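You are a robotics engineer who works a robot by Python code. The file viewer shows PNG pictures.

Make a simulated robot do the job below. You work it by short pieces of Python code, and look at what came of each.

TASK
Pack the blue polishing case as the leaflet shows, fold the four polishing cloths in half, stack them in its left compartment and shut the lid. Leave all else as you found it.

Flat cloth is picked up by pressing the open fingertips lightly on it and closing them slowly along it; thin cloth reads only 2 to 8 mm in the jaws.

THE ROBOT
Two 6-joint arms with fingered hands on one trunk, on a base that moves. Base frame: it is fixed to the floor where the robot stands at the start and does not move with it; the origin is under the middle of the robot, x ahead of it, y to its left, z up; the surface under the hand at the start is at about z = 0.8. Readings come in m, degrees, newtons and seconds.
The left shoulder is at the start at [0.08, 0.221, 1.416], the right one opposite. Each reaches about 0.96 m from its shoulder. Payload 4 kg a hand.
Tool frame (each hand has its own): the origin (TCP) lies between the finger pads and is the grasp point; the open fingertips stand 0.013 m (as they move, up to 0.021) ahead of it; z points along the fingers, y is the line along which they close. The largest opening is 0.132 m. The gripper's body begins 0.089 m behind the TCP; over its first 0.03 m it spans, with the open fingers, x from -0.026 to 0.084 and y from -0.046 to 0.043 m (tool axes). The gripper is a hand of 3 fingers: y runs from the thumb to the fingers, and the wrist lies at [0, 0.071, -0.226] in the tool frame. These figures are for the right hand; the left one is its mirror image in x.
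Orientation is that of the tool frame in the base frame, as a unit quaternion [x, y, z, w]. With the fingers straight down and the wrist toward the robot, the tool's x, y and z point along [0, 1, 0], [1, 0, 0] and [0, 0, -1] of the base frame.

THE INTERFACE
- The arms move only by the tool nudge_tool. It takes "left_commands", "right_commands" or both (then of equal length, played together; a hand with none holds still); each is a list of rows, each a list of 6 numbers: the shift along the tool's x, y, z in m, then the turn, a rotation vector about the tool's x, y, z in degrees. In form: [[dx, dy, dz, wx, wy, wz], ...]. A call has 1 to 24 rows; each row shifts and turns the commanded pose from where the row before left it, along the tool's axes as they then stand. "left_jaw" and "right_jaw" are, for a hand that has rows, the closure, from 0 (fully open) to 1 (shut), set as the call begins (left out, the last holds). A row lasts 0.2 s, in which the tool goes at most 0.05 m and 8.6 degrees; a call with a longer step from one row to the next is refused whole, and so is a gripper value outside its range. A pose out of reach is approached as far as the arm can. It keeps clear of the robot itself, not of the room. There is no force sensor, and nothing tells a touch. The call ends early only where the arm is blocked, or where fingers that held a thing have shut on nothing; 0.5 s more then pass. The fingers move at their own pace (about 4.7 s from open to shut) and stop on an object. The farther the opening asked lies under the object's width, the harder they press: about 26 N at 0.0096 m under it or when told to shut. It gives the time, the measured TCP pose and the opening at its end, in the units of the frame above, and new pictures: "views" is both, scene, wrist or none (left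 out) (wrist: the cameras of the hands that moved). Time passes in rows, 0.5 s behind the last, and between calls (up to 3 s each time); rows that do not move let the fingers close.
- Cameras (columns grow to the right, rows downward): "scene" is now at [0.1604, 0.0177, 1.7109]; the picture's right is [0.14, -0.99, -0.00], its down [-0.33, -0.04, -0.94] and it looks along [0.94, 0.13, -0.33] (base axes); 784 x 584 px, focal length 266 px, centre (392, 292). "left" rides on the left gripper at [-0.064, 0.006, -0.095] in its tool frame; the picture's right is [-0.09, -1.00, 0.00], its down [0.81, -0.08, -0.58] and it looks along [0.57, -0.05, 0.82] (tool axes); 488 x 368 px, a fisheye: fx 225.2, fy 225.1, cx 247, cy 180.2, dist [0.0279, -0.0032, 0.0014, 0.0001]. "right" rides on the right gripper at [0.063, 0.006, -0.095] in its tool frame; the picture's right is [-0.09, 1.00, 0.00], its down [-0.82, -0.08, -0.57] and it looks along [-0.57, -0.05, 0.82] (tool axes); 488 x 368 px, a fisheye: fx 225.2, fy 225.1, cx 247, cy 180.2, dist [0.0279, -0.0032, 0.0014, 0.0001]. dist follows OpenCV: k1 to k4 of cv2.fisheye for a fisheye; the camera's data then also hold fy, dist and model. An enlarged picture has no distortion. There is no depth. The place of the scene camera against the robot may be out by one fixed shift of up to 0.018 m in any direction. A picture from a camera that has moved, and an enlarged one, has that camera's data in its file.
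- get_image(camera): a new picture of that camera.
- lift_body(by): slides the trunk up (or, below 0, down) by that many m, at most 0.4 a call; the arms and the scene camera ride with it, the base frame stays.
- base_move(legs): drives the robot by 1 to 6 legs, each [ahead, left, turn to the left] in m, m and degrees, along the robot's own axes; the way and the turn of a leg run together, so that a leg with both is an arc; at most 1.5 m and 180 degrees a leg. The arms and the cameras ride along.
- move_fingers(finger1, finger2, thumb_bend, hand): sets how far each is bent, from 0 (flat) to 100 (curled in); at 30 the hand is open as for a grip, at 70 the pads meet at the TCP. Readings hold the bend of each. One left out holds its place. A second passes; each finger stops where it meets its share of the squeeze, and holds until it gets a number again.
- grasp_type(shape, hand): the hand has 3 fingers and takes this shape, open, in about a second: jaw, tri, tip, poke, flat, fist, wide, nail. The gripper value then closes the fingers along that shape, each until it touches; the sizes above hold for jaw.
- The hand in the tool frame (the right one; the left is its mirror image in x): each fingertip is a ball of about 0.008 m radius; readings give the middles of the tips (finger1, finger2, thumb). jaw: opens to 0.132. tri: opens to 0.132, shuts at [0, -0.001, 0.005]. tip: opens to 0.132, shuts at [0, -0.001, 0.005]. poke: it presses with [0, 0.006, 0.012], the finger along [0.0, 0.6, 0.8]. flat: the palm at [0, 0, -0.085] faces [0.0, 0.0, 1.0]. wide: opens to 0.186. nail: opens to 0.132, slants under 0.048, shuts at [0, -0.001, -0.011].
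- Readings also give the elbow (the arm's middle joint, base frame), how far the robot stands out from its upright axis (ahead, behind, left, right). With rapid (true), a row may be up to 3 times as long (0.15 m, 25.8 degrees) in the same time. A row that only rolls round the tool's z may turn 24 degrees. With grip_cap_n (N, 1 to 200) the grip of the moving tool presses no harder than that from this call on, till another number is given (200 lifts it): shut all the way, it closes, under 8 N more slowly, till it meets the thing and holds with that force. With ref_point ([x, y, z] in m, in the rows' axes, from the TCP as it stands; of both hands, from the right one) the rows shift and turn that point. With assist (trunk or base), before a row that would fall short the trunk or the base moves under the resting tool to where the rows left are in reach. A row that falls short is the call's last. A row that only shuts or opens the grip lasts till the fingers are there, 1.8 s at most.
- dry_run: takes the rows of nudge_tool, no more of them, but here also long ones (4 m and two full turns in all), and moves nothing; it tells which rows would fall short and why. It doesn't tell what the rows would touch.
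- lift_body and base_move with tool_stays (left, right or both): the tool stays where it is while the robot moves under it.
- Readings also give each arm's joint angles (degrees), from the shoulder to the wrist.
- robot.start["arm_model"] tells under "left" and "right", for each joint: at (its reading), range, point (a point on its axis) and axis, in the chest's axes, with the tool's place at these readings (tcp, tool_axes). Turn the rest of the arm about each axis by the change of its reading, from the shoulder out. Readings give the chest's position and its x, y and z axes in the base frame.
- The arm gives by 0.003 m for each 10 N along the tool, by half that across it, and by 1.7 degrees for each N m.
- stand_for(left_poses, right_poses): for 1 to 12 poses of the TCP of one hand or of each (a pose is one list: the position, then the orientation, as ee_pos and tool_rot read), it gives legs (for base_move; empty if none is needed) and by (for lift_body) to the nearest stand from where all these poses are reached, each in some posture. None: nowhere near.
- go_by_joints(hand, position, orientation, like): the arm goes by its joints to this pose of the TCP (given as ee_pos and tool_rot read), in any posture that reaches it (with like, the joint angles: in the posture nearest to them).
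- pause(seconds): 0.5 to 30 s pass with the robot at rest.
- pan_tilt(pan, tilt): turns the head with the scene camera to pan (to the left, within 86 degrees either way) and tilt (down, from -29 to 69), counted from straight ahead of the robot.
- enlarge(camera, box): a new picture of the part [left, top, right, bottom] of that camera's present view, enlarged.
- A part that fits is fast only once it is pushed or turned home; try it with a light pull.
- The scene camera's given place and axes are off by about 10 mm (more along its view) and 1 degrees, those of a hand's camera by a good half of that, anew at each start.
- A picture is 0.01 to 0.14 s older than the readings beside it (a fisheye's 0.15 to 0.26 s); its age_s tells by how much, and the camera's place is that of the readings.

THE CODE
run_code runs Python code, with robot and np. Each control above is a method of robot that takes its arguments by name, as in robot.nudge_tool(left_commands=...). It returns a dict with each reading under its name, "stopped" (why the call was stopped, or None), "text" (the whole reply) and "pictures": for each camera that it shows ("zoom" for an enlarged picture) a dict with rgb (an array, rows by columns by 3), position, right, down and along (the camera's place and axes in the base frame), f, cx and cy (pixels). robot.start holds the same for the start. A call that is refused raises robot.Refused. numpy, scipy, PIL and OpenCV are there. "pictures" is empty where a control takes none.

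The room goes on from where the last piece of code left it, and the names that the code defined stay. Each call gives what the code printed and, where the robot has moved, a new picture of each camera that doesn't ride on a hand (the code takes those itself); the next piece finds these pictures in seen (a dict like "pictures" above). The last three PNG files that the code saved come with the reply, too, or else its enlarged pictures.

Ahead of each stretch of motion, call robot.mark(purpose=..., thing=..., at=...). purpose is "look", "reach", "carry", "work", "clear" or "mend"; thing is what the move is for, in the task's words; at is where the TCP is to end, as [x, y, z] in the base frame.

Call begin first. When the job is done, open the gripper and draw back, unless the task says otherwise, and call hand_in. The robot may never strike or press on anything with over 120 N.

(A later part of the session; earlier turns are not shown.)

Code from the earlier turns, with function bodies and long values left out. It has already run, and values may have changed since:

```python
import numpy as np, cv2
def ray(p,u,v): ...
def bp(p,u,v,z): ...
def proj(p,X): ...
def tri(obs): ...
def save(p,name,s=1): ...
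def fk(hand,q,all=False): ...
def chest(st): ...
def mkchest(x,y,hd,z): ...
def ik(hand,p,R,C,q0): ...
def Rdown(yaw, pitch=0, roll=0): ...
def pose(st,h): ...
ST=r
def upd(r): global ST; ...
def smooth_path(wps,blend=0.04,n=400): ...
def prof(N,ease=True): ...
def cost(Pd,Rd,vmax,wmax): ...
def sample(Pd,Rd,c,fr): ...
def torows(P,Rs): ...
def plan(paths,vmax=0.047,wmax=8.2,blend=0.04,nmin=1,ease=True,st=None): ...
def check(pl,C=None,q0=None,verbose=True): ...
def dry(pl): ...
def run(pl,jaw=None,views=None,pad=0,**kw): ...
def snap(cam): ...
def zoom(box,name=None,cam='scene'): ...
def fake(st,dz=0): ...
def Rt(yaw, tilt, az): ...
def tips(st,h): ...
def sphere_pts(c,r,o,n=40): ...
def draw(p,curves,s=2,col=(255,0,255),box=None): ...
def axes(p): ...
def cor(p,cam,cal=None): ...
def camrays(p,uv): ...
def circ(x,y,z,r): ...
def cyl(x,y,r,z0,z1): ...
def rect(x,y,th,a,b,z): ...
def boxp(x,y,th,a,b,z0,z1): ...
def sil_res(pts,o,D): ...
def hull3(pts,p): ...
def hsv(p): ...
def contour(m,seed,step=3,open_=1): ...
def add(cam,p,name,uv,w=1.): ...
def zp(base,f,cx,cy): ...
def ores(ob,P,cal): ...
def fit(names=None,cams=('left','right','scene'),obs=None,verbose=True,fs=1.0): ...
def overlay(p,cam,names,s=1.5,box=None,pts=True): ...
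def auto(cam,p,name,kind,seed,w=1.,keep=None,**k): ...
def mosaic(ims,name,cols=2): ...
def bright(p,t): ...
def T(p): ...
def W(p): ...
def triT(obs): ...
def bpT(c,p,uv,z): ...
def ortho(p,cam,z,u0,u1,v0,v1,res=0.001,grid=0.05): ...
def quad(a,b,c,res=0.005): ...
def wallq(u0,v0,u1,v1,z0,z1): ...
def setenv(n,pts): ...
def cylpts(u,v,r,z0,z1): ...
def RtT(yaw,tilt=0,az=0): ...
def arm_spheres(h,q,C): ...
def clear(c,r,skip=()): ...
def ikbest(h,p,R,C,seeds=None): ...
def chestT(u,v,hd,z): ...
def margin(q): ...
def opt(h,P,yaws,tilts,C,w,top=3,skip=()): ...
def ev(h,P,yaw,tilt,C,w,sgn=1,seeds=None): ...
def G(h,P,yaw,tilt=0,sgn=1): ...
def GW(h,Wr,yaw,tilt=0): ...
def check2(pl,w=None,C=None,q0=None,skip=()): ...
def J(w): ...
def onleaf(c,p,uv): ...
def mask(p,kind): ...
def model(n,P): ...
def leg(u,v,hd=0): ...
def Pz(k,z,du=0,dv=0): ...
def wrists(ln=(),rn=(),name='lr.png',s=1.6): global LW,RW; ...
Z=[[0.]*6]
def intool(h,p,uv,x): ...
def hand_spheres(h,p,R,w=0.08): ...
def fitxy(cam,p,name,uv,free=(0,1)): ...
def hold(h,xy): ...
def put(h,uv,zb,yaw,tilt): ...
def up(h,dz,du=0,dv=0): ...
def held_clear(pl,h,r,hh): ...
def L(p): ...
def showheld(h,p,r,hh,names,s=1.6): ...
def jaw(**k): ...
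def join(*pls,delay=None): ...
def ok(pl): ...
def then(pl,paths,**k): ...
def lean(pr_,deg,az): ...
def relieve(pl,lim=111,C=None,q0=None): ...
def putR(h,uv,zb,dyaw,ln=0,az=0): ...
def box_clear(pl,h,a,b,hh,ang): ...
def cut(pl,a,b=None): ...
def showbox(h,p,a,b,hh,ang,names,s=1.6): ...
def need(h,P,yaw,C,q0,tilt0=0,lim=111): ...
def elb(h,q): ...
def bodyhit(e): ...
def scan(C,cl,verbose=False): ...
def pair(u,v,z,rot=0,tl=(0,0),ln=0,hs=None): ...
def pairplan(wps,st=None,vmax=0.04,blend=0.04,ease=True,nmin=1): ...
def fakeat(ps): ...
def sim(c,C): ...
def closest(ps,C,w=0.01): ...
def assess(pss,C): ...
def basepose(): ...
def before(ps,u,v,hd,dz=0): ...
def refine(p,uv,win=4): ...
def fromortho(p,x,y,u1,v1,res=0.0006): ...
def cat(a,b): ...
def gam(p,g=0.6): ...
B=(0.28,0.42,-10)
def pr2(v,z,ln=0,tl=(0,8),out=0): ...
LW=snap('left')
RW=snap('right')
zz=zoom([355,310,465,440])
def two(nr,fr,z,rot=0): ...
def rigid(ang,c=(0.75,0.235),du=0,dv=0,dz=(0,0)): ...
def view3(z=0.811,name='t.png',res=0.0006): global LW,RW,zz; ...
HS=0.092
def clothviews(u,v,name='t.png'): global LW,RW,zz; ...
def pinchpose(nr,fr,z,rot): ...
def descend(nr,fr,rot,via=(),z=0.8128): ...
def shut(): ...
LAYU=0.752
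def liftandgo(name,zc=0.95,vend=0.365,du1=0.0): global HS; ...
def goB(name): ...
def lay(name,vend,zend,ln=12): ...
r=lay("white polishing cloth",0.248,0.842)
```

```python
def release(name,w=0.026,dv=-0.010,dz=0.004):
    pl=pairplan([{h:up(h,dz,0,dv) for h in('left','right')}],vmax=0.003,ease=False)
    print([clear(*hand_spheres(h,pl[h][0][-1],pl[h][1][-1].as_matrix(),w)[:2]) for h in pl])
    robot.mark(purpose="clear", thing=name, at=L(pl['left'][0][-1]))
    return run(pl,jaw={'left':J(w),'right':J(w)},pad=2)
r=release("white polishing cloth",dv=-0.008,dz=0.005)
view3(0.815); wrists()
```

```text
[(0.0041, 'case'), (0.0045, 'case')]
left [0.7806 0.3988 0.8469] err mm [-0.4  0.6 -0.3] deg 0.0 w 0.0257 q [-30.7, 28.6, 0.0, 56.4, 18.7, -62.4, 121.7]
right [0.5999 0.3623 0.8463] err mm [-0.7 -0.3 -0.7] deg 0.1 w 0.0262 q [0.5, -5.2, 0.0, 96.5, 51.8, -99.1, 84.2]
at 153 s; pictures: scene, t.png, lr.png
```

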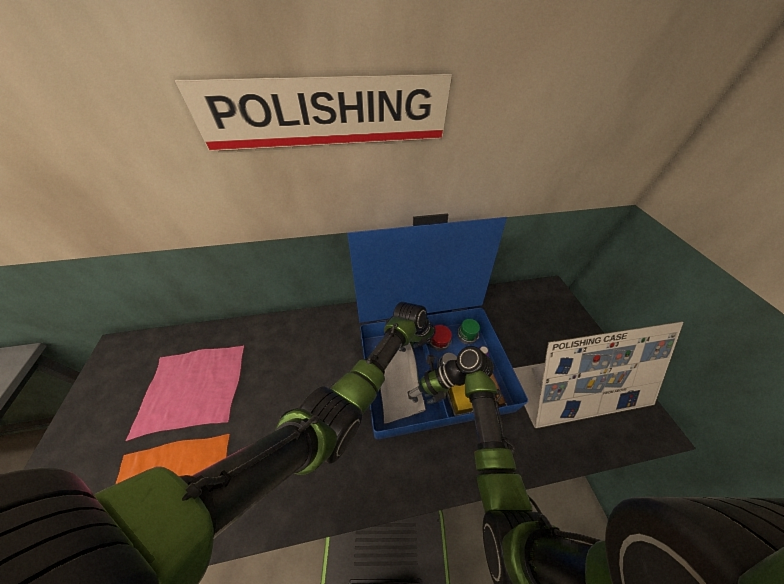

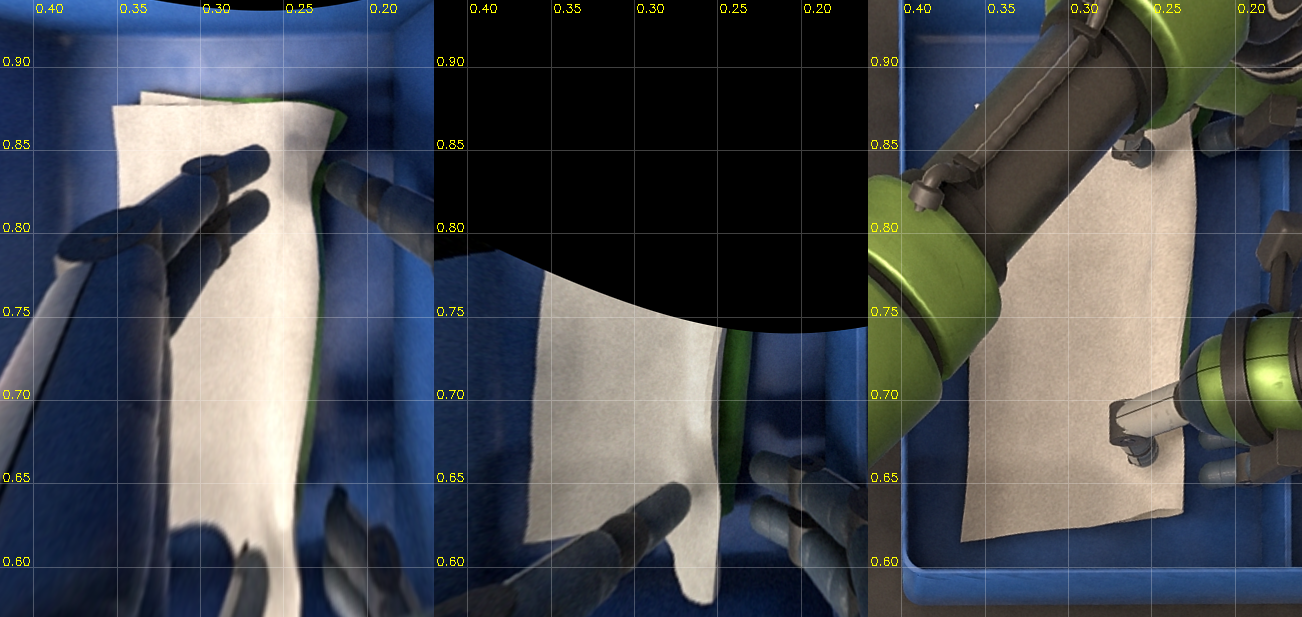

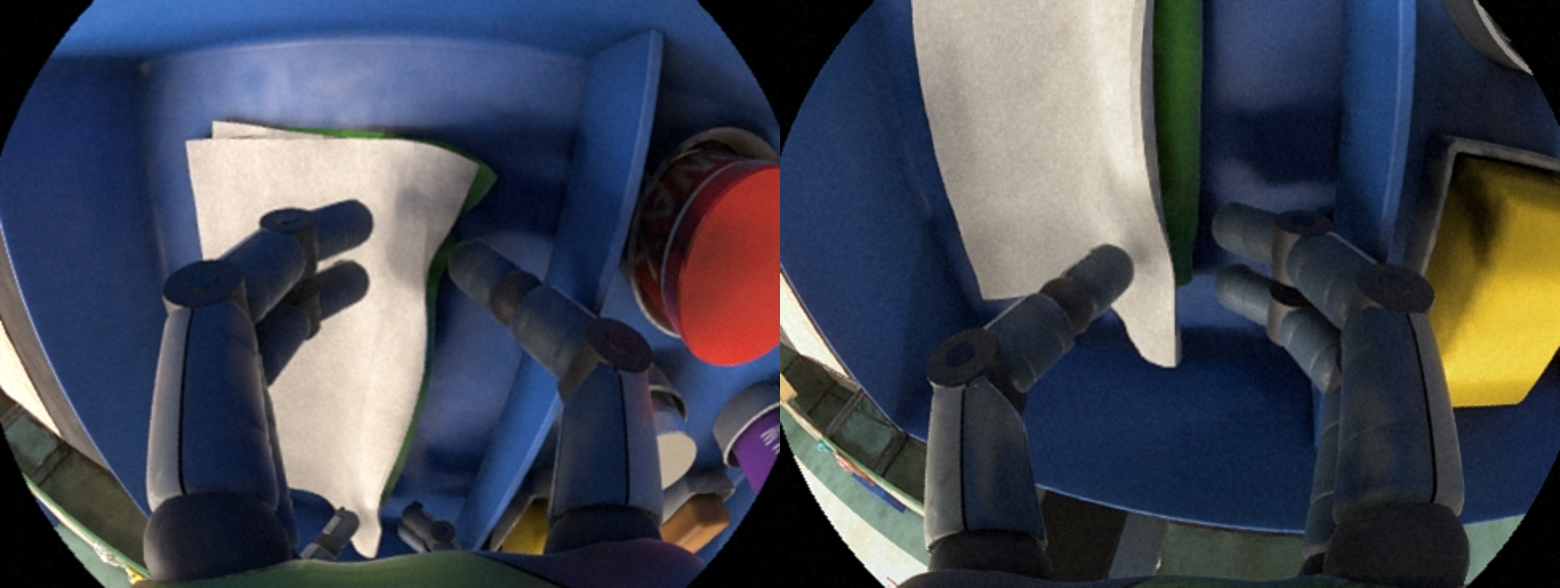

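```python
sc=snap('scene'); uv=proj(cor(sc,'scene'),W((0.635,0.28,0.83))); pc=zoom([uv[0]-27,uv[1]-20,uv[0]+27,uv[1]+20])
pb=zoom([195,270,285,365],None,'left')
mosaic([gam(pc,0.9),cv2.resize(gam(pb,0.8),None,fx=1.2,fy=1.2)],'t.png')
print(triT([('right',RW,((1174-781)/1.6,366/1.6)),('left',LW,(372/1.6,557/1.6)),('scene',zz,tuple(proj(cor(zz,'scene'),W((0.94-512*0.0006,0.42-(1183-868)*0.0006,0.815)))))]))
```

```text
(array([0.6231, 0.2396, 0.8548]), [0.0013, 0.0002, 0.0014])
at 153 s; pictures: t.png
```

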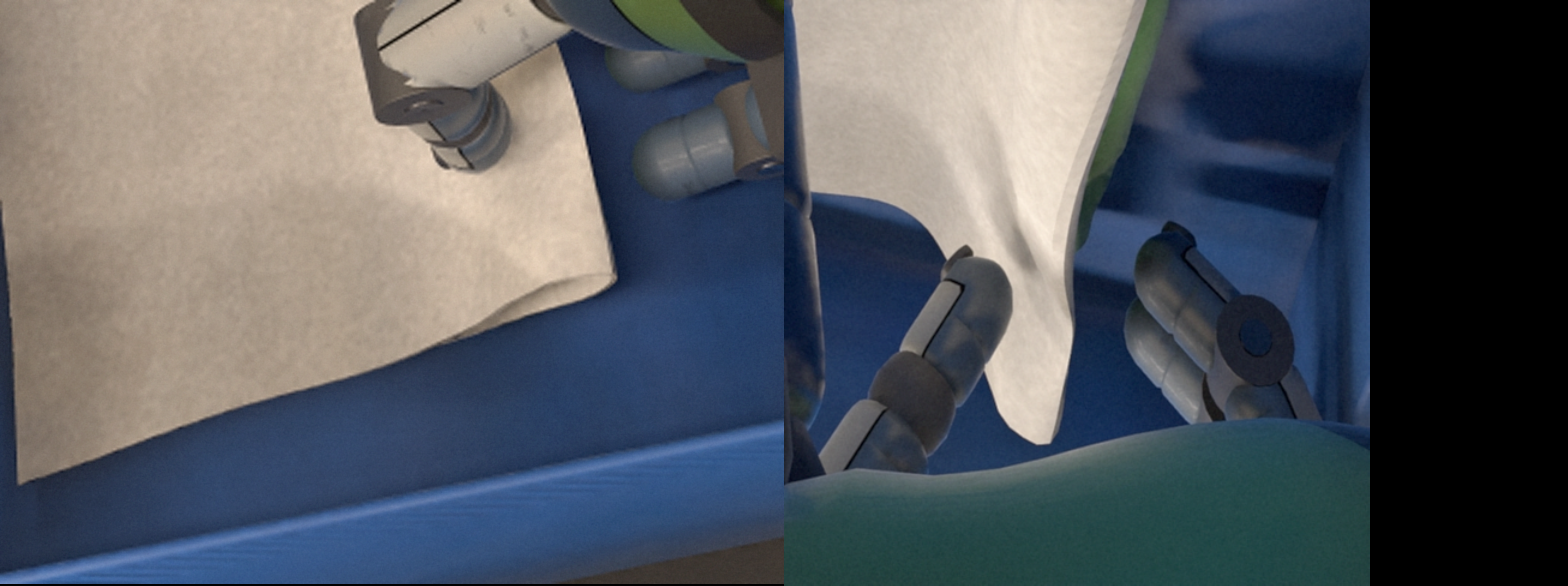

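```python
def RH(u,v,z,ln): return lean(G('right',(u,v,z),-90,0),ln,-90)
A=(0.22,1.0,-10)
psA=before(pair(0.538,0.957,0.935,rot=0.5),*A); print({h:T(psA[h][0]) for h in psA})
pr=plan({'right':[up('right',0.04,0,0.002),RH(0.657,0.285,0.885,8),RH(0.655,0.302,0.845,22),RH(0.655,0.29,0.834,24),RH(0.655,0.222,0.833,24)]},vmax=0.02,blend=0.012)
pll=plan({'left':[up('left',0.05),G('left',(0.83,0.37,0.935),90,5)]},vmax=0.03,blend=0.02)
pl=join(pr,pll); o=check2(pl,{'right':0.005,'left':0.03}); print(ok(pl))
```

```text
{'right': array([0.5023, 0.3752, 0.935 ]), 'left': array([0.6873, 0.3762, 0.935 ])}
right rows 12 maxerr 0.00 at 10 qmin [ -31.   -6.    0.   96.   15. -102.   84.] qmax [  0.  -2.   0. 107.  53. -88. 112.] qend [-21.  -5.   0.  99.  16. -91. 101.] maxstep 9.0 elbow end [0.27 0.24 1.08] elbow zmin 1.08
left rows 12 maxerr 0.00 at 8 qmin [-30.  12.   0.  55.  18. -85. 115.] qmax [-13.  29.   0.  94.  35. -62. 124.] qend [-13.  12.   0.  94.  35. -85. 115.] maxstep 8.0 elbow end [0.38 0.66 1.1 ] elbow zmin 1.10
    right hand clear (0.0078, 'case', 0) arm clear (0.0863, 'case', 8)
    left hand clear (0.0037, 'case', 0) arm clear (0.094, 'lid', 0)
    between arms 0.049 at 0
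True
at 153 s; pictures: scene
```

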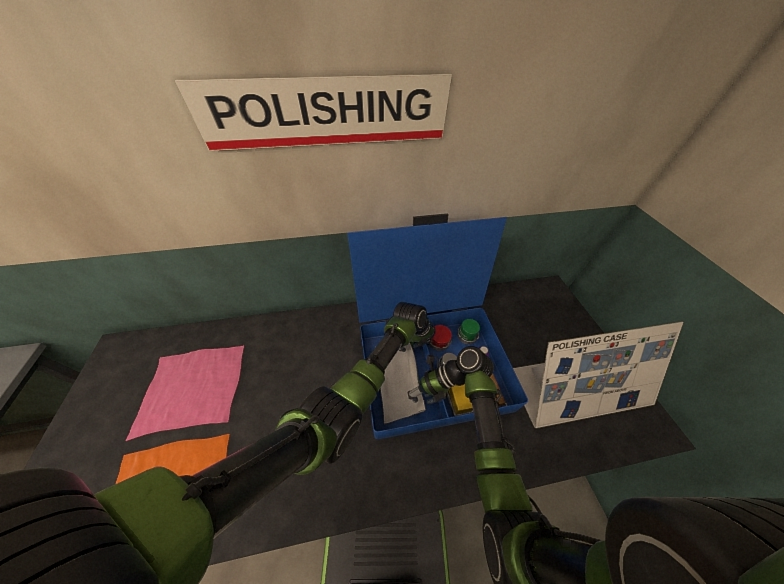

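```python
print(T(ST['left_ee_pos']),T(ST['right_ee_pos']),ST['clock'])
robot.mark(purpose="mend", thing="white polishing cloth (smooth the fold)", at=L(pl['right'][0][-1]))
r=run(cut(pl,0,4))
pr=plan({'right':[RH(0.657,0.285,0.885,8),RH(0.655,0.302,0.845,22),RH(0.655,0.29,0.834,24)]},vmax=0.018,blend=0.012)
pr=then(pr,{'right':[RH(0.655,0.222,0.833,24)]},vmax=0.012,ease=False)
pll=plan({'left':[G('left',(0.83,0.37,0.935),90,5)]},vmax=0.03)
pl=join(pr,pll); o=check2(pl,{'right':0.005,'left':0.06})
if ok(pl):
    r=run(pl,jaw={'right':J(0.006),'left':J(0.06)}); view3(0.815); wrists()
```

```text
[0.8436 0.2381 0.8469] [0.6593 0.2377 0.8463] 152.6
right [0.5975 0.376  0.886 ] err mm [0.8 0.4 0. ] deg 0.2 w 0.0262 q [-4.8, -6.0, 0.0, 105.6, 47.8, -100.1, 93.1]
left [0.7741 0.421  0.9035] err mm [ 0.4 -0.1 -0.1] deg 0.3 w 0.0257 q [-28.1, 24.0, 0.0, 73.2, 20.3, -74.0, 123.2]
right rows 13 maxerr 0.00 at 6 qmin [ -31.   -6.    0.   96.   15. -100.   93.] qmax [ -5.  -2.   0. 107.  48. -88. 112.] qend [-21.  -5.   0.  99.  16. -91. 101.] maxstep 8.0 elbow end [0.27 0.24 1.08] elbow zmin 1.08
left rows 13 maxerr 0.00 at 1 qmin [-28.  12.   0.  72.  21. -85. 115.] qmax [-13.  25.   0.  94.  35. -74. 123.] qend [-13.  12.   0.  94.  35. -85. 115.] maxstep 6.0 elbow end [0.38 0.66 1.1 ] elbow zmin 1.10
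    right hand clear (0.0132, 'case', 13) arm clear (0.0829, 'case', 7)
    left hand clear (0.0254, 'case', 4) arm clear (0.1042, 'lid', 0)
    between arms 0.050 at 0
right [0.5982 0.3458 0.8328] err mm [-0.6 -0.2 -0.2] deg 0.4 w 0.0065 q [-20.9, -5.8, 0.0, 99.7, 15.5, -91.0, 101.6]
left [0.7409 0.5254 0.9347] err mm [-0.5 -0.1 -0.3] deg 0.1 w 0.0588 q [-13.3, 11.6, 0.0, 94.7, 34.4, -84.9, 115.1]
at 157 s; pictures: scene, t.png, lr.png
```

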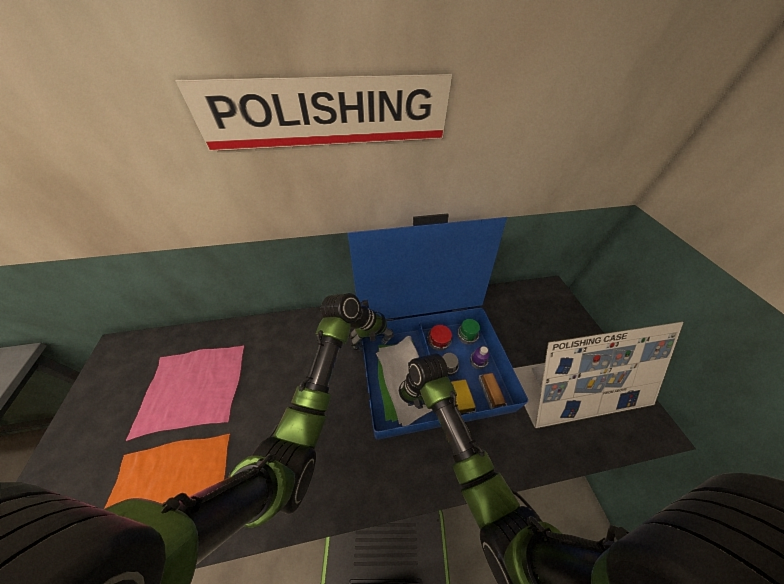

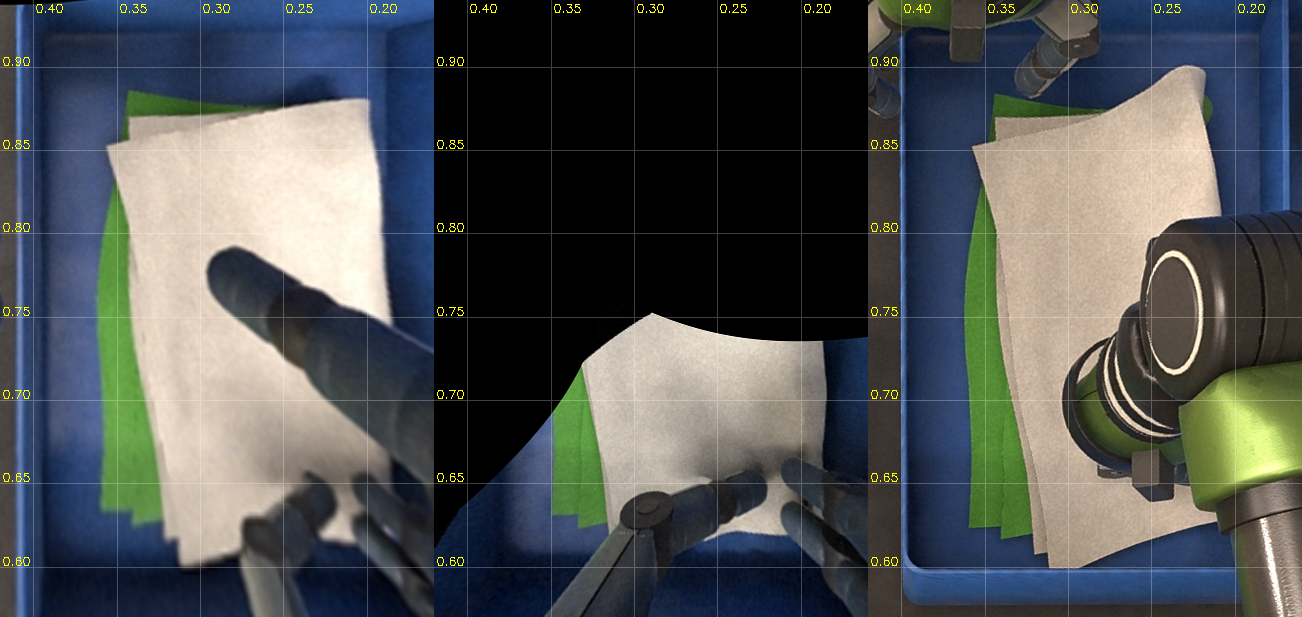

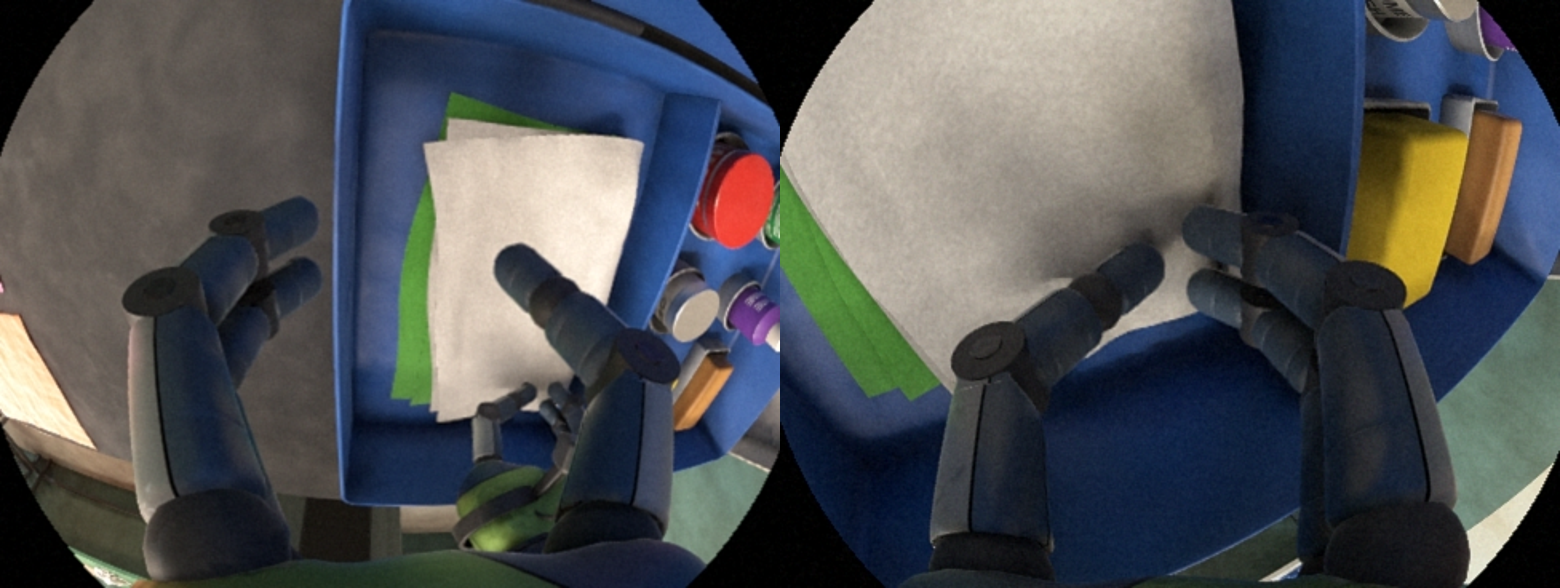

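```python
robot.mark(purpose="clear", thing="white polishing cloth", at=L(G('right',(0.645,0.37,0.935),-90,0)[0]))
pr=plan({'right':[up('right',0.045),RH(0.65,0.29,0.92,10),G('right',(0.645,0.37,0.937),-90,0)]},vmax=0.03,blend=0.02); o=check2(pr,{'right':0.03})
if ok(pr):
    r=run(pr,pad=1); view3(0.815); wrists()
```

```text
right rows 9 maxerr 0.00 at 6 qmin [ -29.   -5.    0.   99.   16. -100.  101.] qmax [-21.  -3.   0. 113.  38. -91. 117.] qend [-29.  -3.   0. 113.  38. -93. 117.] maxstep 5.0 elbow end [0.28 0.25 1.08] elbow zmin 1.08
    right hand clear (0.0074, 'case', 0) arm clear (0.0868, 'case', 0)
    between arms 0.055 at 7
right [0.5603 0.4898 0.9372] err mm [0.3 0.6 0.2] deg 0.1 w 0.0065 q [-29.2, -3.9, 0.0, 113.7, 37.5, -93.5, 117.0]
at 159 s; pictures: scene, t.png, lr.png
```

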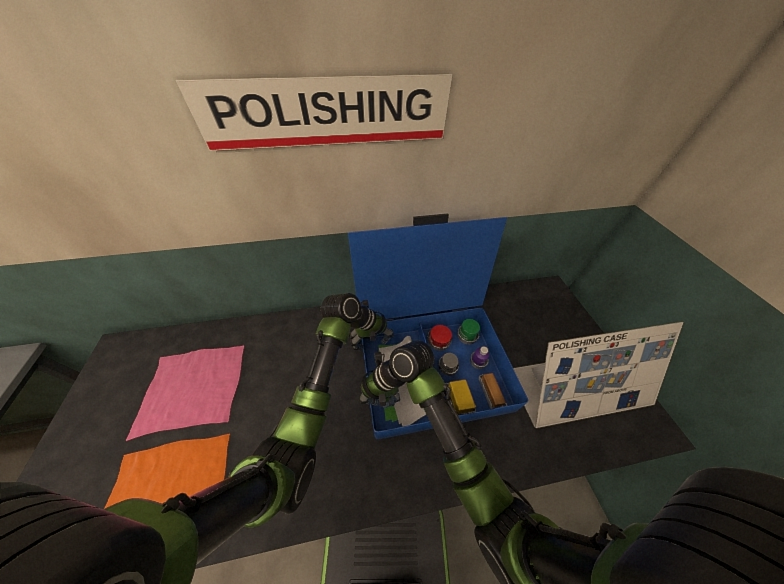

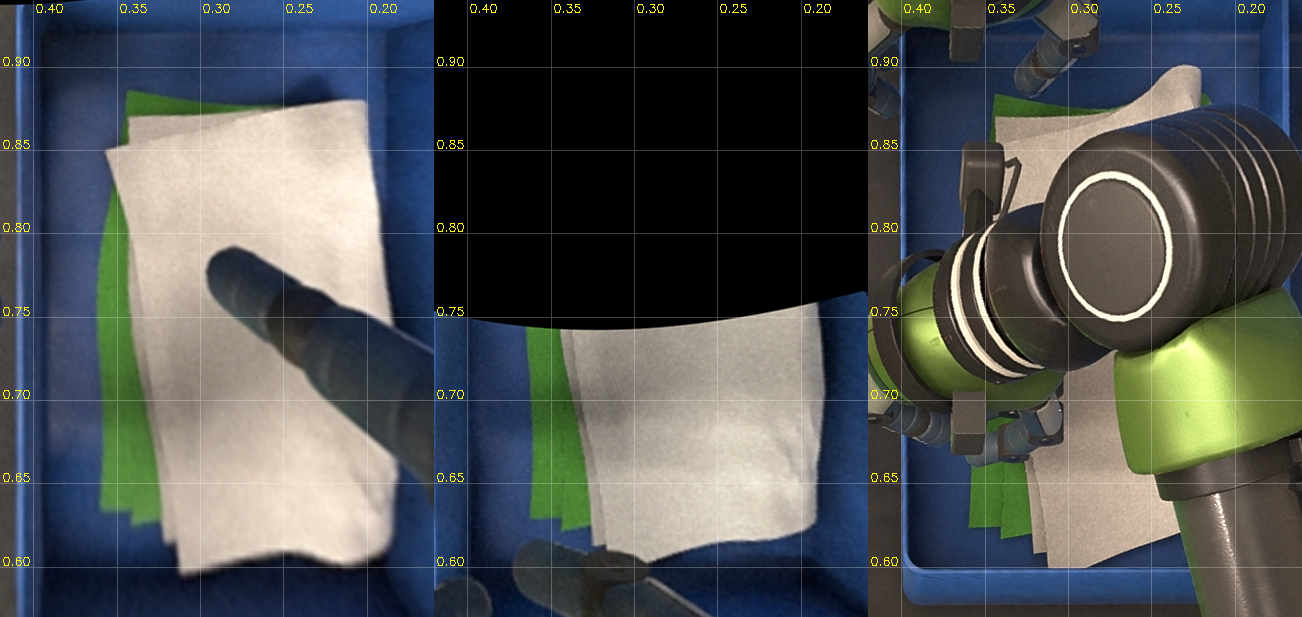

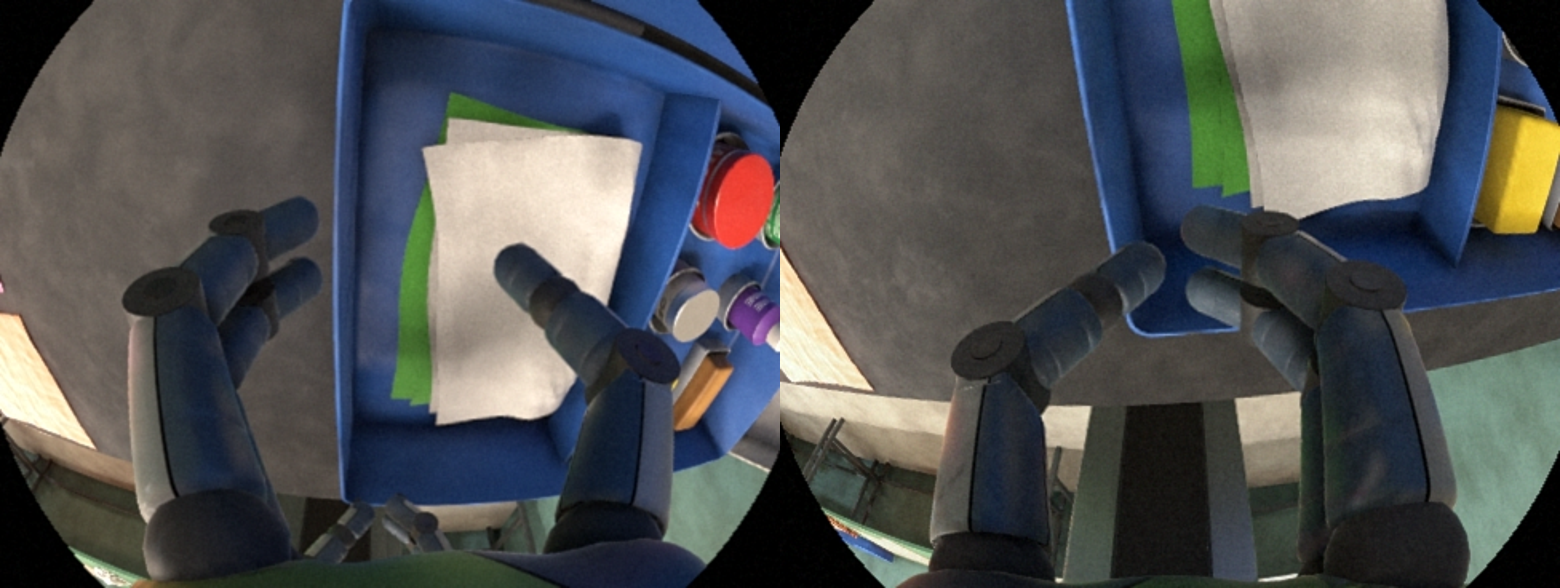

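```python
def so(x,y,z=0.815): return tuple(proj(cor(zz,'scene'),W((0.94-y*0.0006,0.42-(x-868)*0.0006,z))))
print('far fold',triT([('left',LW,(641/1.6,143/1.6)),('scene',zz,so(1199,69))]))
print('near fold',triT([('left',LW,(556/1.6,411/1.6)),('right',RW,((1427-781)/1.6,186/1.6))]))
pa=zoom([255,45,440,280],None,'left'); pb=zoom([245,0,440,170],None,'right')
mosaic([cv2.resize(x['rgb'],None,fx=1.5,fy=1.5) for x in(pa,pb)],'t.png')
```

```text
far fold (array([0.88  , 0.228 , 0.8479]), [0.0003, 0.0003])
near fold (array([0.6314, 0.201 , 0.8294]), [0.0022, 0.0022])
at 159 s; pictures: t.png
```

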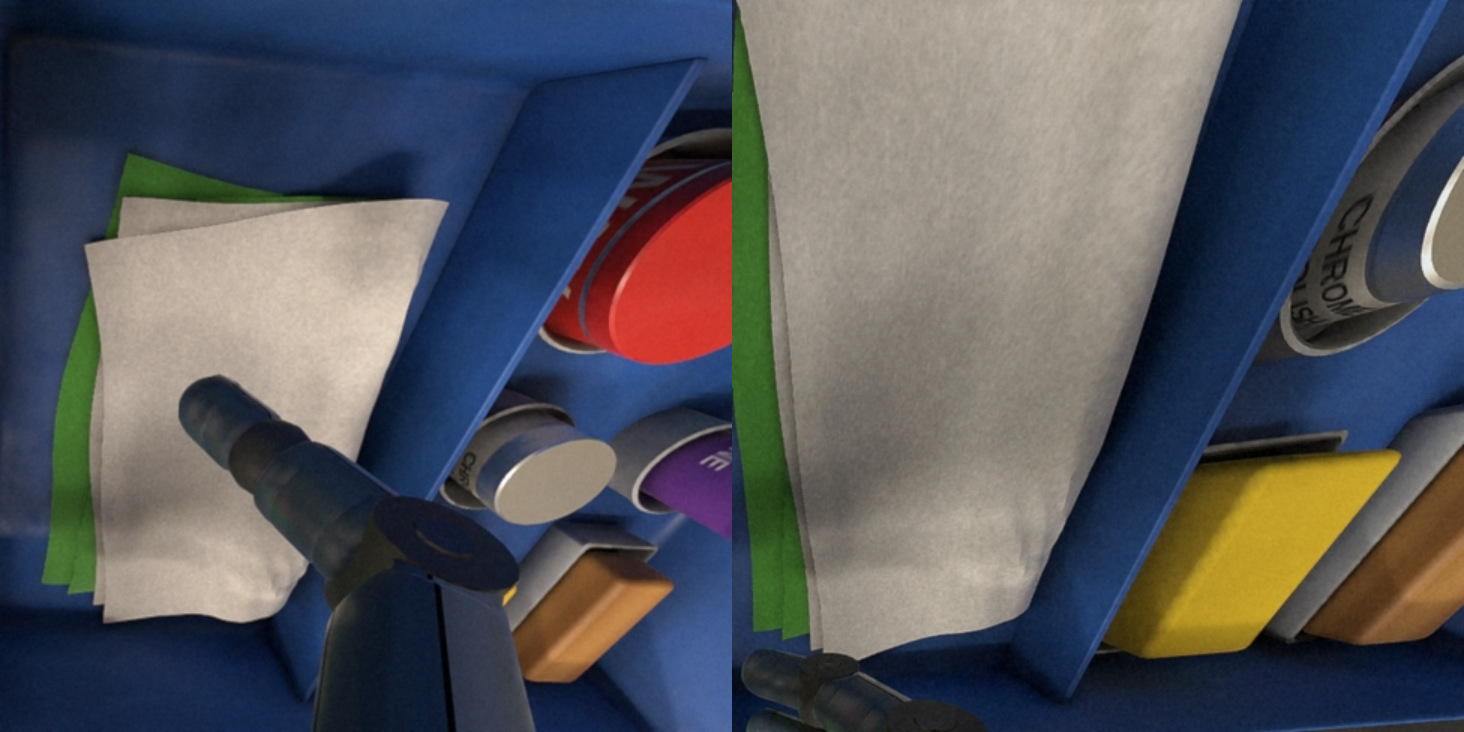

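```python
A=(0.10,1.005,-10)
robot.mark(purpose="reach", thing="orange polishing cloth", at=L(pair(0.538,0.958,0.815)['left'][0]))
r=upd(robot.base_move(legs=[leg(*A)])); print(r['stopped'],T(ST['robot x, y, heading'][:2]+[0]),ST['robot x, y, heading'],T(ST['left_ee_pos']),T(ST['right_ee_pos']))
```

```text
None [0.0946 1.0027 0.    ] [-0.1037, 1.0018, 1.4] [0.6464 0.9529 0.9345] [0.4617 0.9527 0.9371]
at 163 s; pictures: scene
```

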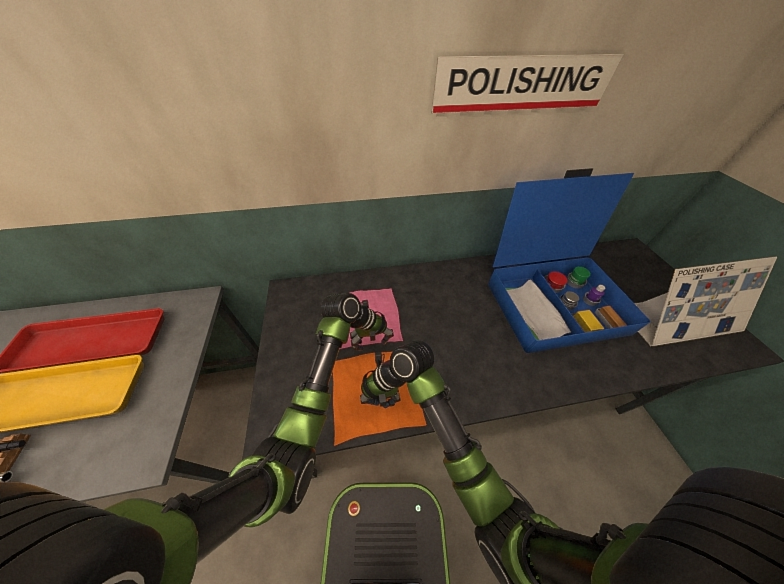

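```python
clothviews(0.538,0.96); wrists()
```

```text
at 163 s; pictures: t.png, lr.png
```

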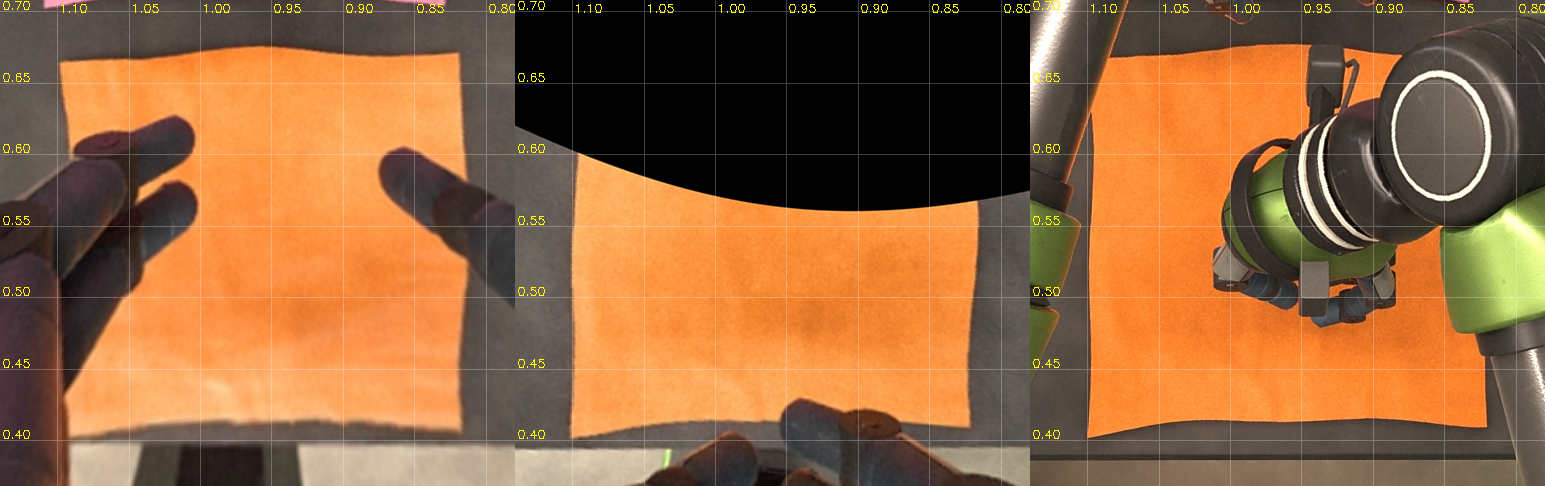

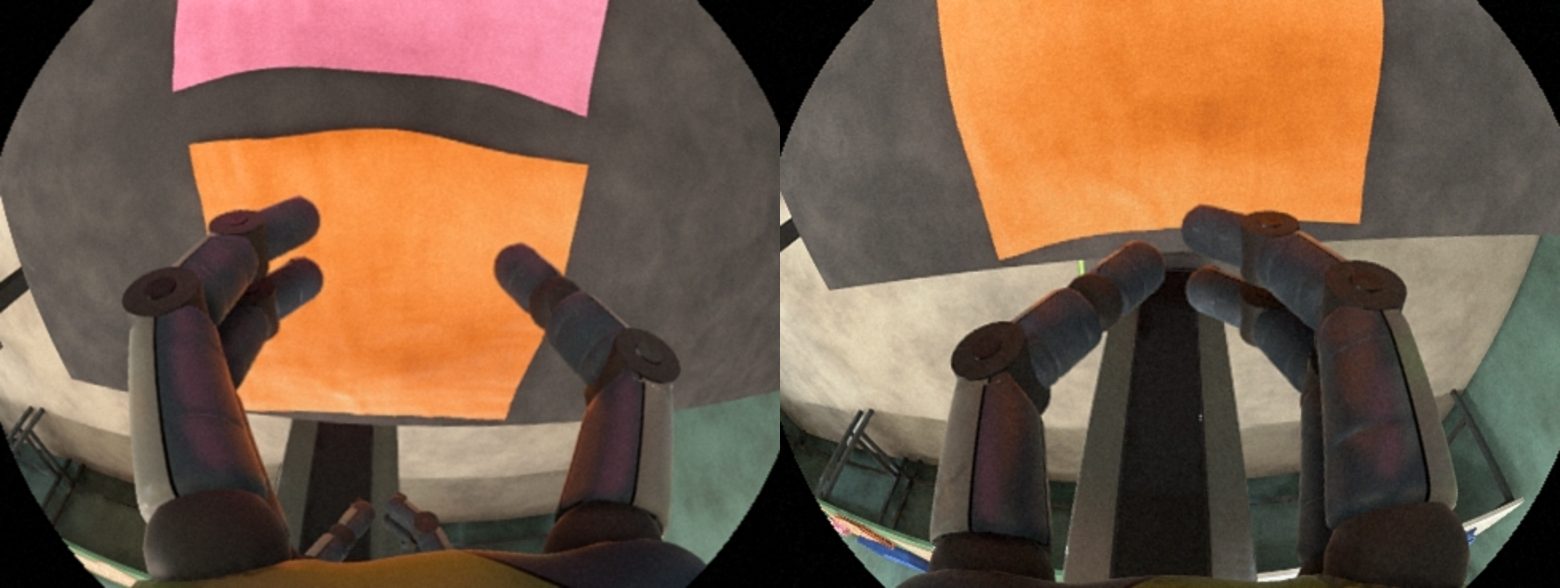

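```python
import inspect
print(pose(ST,'left'),pose(ST,'right'))
print(LAYU)
```

```text
(array([0.4472, 1.0611, 0.9345]), array([[-0.9771, -0.1953,  0.0845],
       [-0.1945,  0.9807,  0.0184],
       [-0.0865,  0.0015, -0.9963]])) (array([0.2661, 1.0247, 0.9371]), array([[ 0.9804,  0.197 , -0.0044],
       [ 0.1971, -0.9804,  0.0036],
       [-0.0036, -0.0044, -1.    ]]))
0.752
at 163 s; pictures: none, as the robot has not moved
```

```python
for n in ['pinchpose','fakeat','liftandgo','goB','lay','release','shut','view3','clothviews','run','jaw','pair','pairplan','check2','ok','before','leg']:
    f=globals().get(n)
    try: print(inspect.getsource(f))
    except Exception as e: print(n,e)
clothviews(0.54,0.96)
```

```text
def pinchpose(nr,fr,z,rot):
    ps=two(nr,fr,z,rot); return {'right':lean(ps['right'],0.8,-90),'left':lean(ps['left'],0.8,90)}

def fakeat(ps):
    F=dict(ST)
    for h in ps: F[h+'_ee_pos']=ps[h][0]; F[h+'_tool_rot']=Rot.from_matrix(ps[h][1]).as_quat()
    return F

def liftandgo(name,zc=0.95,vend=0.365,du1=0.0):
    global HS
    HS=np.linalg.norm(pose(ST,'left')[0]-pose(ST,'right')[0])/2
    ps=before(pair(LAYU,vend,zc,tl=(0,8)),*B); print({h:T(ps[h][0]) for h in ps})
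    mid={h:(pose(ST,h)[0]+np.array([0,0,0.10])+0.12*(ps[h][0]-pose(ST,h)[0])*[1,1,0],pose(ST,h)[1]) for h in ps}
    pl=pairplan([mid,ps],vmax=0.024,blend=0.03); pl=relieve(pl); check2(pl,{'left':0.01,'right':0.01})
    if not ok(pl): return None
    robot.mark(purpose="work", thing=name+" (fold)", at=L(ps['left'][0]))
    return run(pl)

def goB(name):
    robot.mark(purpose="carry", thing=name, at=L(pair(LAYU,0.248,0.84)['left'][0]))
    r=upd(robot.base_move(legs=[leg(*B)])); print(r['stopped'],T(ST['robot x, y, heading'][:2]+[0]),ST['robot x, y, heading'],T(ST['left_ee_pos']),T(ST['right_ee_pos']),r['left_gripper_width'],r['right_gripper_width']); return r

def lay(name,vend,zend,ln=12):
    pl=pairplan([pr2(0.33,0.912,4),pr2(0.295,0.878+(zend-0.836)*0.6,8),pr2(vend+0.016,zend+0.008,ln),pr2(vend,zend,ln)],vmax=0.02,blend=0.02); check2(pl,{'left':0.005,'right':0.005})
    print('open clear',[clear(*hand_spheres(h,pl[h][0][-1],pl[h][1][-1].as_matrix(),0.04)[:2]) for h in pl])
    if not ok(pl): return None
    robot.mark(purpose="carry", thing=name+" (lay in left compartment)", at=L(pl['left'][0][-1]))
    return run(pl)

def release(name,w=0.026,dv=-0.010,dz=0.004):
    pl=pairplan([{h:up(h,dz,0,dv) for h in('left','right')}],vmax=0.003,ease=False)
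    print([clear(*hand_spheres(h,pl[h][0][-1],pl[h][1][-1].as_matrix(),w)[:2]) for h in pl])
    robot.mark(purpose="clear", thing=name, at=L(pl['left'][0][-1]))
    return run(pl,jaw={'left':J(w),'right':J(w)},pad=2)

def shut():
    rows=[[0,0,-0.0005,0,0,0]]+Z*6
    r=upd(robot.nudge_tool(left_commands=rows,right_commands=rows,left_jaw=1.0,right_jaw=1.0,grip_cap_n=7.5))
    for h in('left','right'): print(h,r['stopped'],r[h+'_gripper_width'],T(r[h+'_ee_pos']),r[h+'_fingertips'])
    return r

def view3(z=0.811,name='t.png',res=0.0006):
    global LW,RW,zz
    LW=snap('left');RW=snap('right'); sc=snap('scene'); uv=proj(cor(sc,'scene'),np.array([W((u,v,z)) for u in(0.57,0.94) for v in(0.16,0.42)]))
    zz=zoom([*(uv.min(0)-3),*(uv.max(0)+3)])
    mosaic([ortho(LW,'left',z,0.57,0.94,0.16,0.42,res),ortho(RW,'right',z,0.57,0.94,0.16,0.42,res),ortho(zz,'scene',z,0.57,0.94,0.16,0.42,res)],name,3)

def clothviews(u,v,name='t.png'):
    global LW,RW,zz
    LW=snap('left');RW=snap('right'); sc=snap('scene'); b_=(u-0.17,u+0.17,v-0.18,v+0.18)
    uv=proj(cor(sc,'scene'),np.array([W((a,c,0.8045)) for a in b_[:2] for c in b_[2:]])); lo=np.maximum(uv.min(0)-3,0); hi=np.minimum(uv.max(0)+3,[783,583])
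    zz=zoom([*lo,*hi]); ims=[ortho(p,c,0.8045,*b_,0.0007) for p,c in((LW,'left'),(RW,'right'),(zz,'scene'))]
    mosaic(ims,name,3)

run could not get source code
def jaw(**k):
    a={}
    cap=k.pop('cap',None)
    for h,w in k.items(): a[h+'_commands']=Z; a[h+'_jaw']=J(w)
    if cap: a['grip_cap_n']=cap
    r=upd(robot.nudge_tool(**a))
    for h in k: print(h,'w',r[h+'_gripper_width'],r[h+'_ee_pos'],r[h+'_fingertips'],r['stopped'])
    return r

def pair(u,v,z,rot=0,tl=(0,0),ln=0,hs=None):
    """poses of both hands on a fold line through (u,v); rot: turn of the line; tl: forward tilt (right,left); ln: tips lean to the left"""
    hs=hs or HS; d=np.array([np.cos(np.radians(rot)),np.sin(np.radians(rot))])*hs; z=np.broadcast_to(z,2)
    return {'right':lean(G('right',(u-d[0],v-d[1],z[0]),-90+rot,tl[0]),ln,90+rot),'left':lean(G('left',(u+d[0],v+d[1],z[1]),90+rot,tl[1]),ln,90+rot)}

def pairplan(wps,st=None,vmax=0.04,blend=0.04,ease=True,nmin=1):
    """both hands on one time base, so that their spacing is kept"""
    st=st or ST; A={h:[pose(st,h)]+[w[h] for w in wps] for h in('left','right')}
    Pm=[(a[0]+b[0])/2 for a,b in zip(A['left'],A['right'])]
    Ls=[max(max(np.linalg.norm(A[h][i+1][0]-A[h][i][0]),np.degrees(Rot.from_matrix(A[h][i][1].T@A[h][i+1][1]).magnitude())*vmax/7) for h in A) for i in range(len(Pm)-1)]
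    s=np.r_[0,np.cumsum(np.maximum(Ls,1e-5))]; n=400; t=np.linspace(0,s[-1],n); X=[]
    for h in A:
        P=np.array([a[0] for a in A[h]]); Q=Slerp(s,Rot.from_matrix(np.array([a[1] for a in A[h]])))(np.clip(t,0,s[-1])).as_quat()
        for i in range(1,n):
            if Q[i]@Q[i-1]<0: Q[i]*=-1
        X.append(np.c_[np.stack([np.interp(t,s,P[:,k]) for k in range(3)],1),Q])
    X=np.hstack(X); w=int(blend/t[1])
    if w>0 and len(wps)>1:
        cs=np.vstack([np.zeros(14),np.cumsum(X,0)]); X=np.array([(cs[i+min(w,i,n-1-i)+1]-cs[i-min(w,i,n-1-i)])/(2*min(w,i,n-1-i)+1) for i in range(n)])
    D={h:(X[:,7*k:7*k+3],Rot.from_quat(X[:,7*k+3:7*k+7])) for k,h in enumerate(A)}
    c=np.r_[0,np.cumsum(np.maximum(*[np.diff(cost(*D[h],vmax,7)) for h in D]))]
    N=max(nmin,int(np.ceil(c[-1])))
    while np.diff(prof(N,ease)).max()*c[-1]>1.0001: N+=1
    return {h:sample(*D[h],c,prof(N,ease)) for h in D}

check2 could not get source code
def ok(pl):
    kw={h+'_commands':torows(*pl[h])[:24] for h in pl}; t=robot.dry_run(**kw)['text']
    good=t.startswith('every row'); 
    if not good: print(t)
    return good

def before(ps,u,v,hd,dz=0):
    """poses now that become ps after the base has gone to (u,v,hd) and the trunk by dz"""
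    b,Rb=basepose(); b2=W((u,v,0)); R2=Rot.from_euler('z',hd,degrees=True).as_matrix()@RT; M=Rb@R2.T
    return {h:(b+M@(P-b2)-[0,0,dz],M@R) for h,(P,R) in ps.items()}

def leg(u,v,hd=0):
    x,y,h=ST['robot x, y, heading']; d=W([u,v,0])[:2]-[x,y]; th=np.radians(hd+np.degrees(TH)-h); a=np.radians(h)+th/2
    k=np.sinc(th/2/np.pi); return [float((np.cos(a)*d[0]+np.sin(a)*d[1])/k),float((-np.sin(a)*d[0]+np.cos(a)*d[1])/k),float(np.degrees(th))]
at 163 s; pictures: t.png
```

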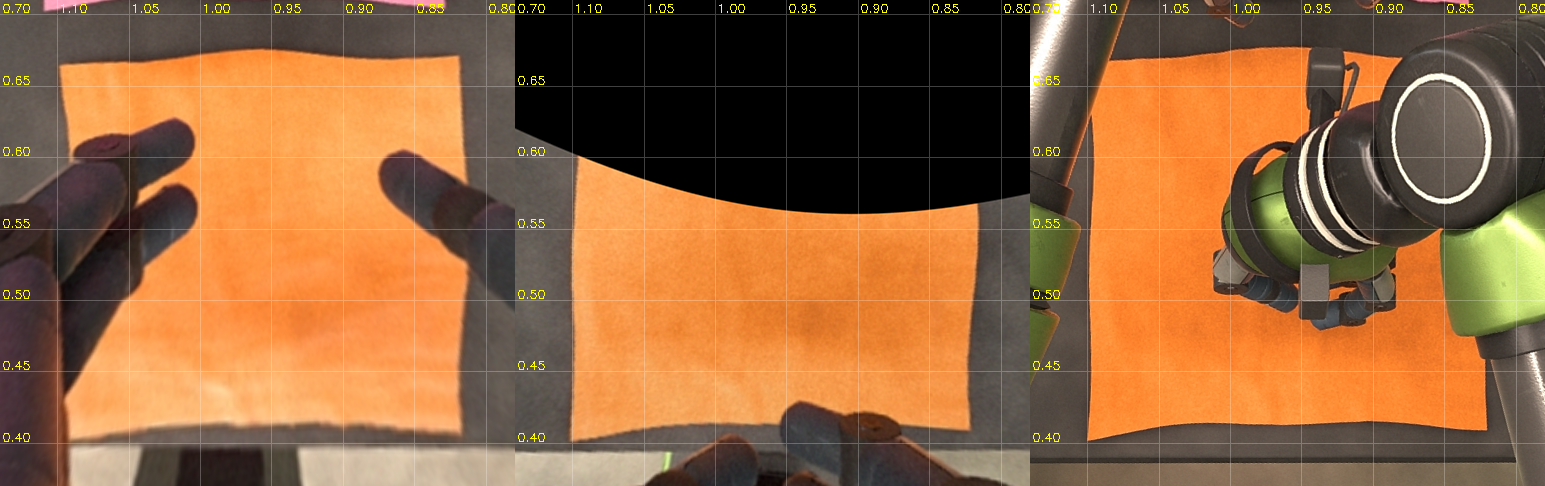

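```python
nr=(0.452,0.961); fr=(0.636,0.965); rot=0.3
pl=pairplan([pinchpose(nr,fr,0.85,rot),pinchpose(nr,fr,0.824,rot)],vmax=0.015,blend=0.02)
pl=cat(pl,pairplan([pinchpose(nr,fr,0.8128,rot)],st=fakeat(pinchpose(nr,fr,0.824,rot)),vmax=0.005))
check2(pl); print(len(pl['left'][0]))
if ok(pl):
    robot.mark(purpose="reach", thing="orange polishing cloth", at=L(pl['left'][0][-1]))
    r=run(pl,jaw={'right':J(0.06),'left':J(0.06)},pad=1)
    for h in('left','right'): print(h,T(ST[h+'_ee_pos']),ST[h+'_gripper_width'])
    wrists()
```

```text
left rows 13 maxerr 0.00 at 3 qmin [-13.  12.   0.  72.  35. -85. 104.] qmax [-12.  13.   0.  94.  38. -73. 115.] qend [-12.  13.   0.  72.  38. -73. 104.] maxstep 3.0 elbow end [0.09 1.2  1.1 ] elbow zmin 1.10
right rows 13 maxerr 0.00 at 7 qmin [-31.  -6.   0.  94.  37. -94. 106.] qmax [-29.  -3.   0. 113.  38. -76. 117.] qend [-31.  -5.   0.  94.  37. -76. 106.] maxstep 2.0 elbow end [-0.02  0.78  1.08] elbow zmin 1.08
    left hand clear (0.3947, 'walls', 0) arm clear (0.4285, 'walls', 8)
    right hand clear (0.5127, 'case', 2) arm clear (0.4724, 'case', 13)
    between arms 0.056 at 0
14
left [0.4339 1.0722 0.8152] err mm [-0.7  1.3  2.4] deg 0.5 w 0.0586 q [-11.8, 12.3, 0.0, 73.9, 37.8, -72.9, 104.8]
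right [0.2538 1.0328 0.8152] err mm [-1.1  1.9  2.4] deg 0.1 w 0.0593 q [-31.6, -5.7, 0.0, 95.1, 37.3, -76.3, 106.6]
left [0.6356 0.9664 0.8152] 0.0586
right [0.4513 0.963  0.8152] 0.0593
at 166 s; pictures: scene, lr.png
```

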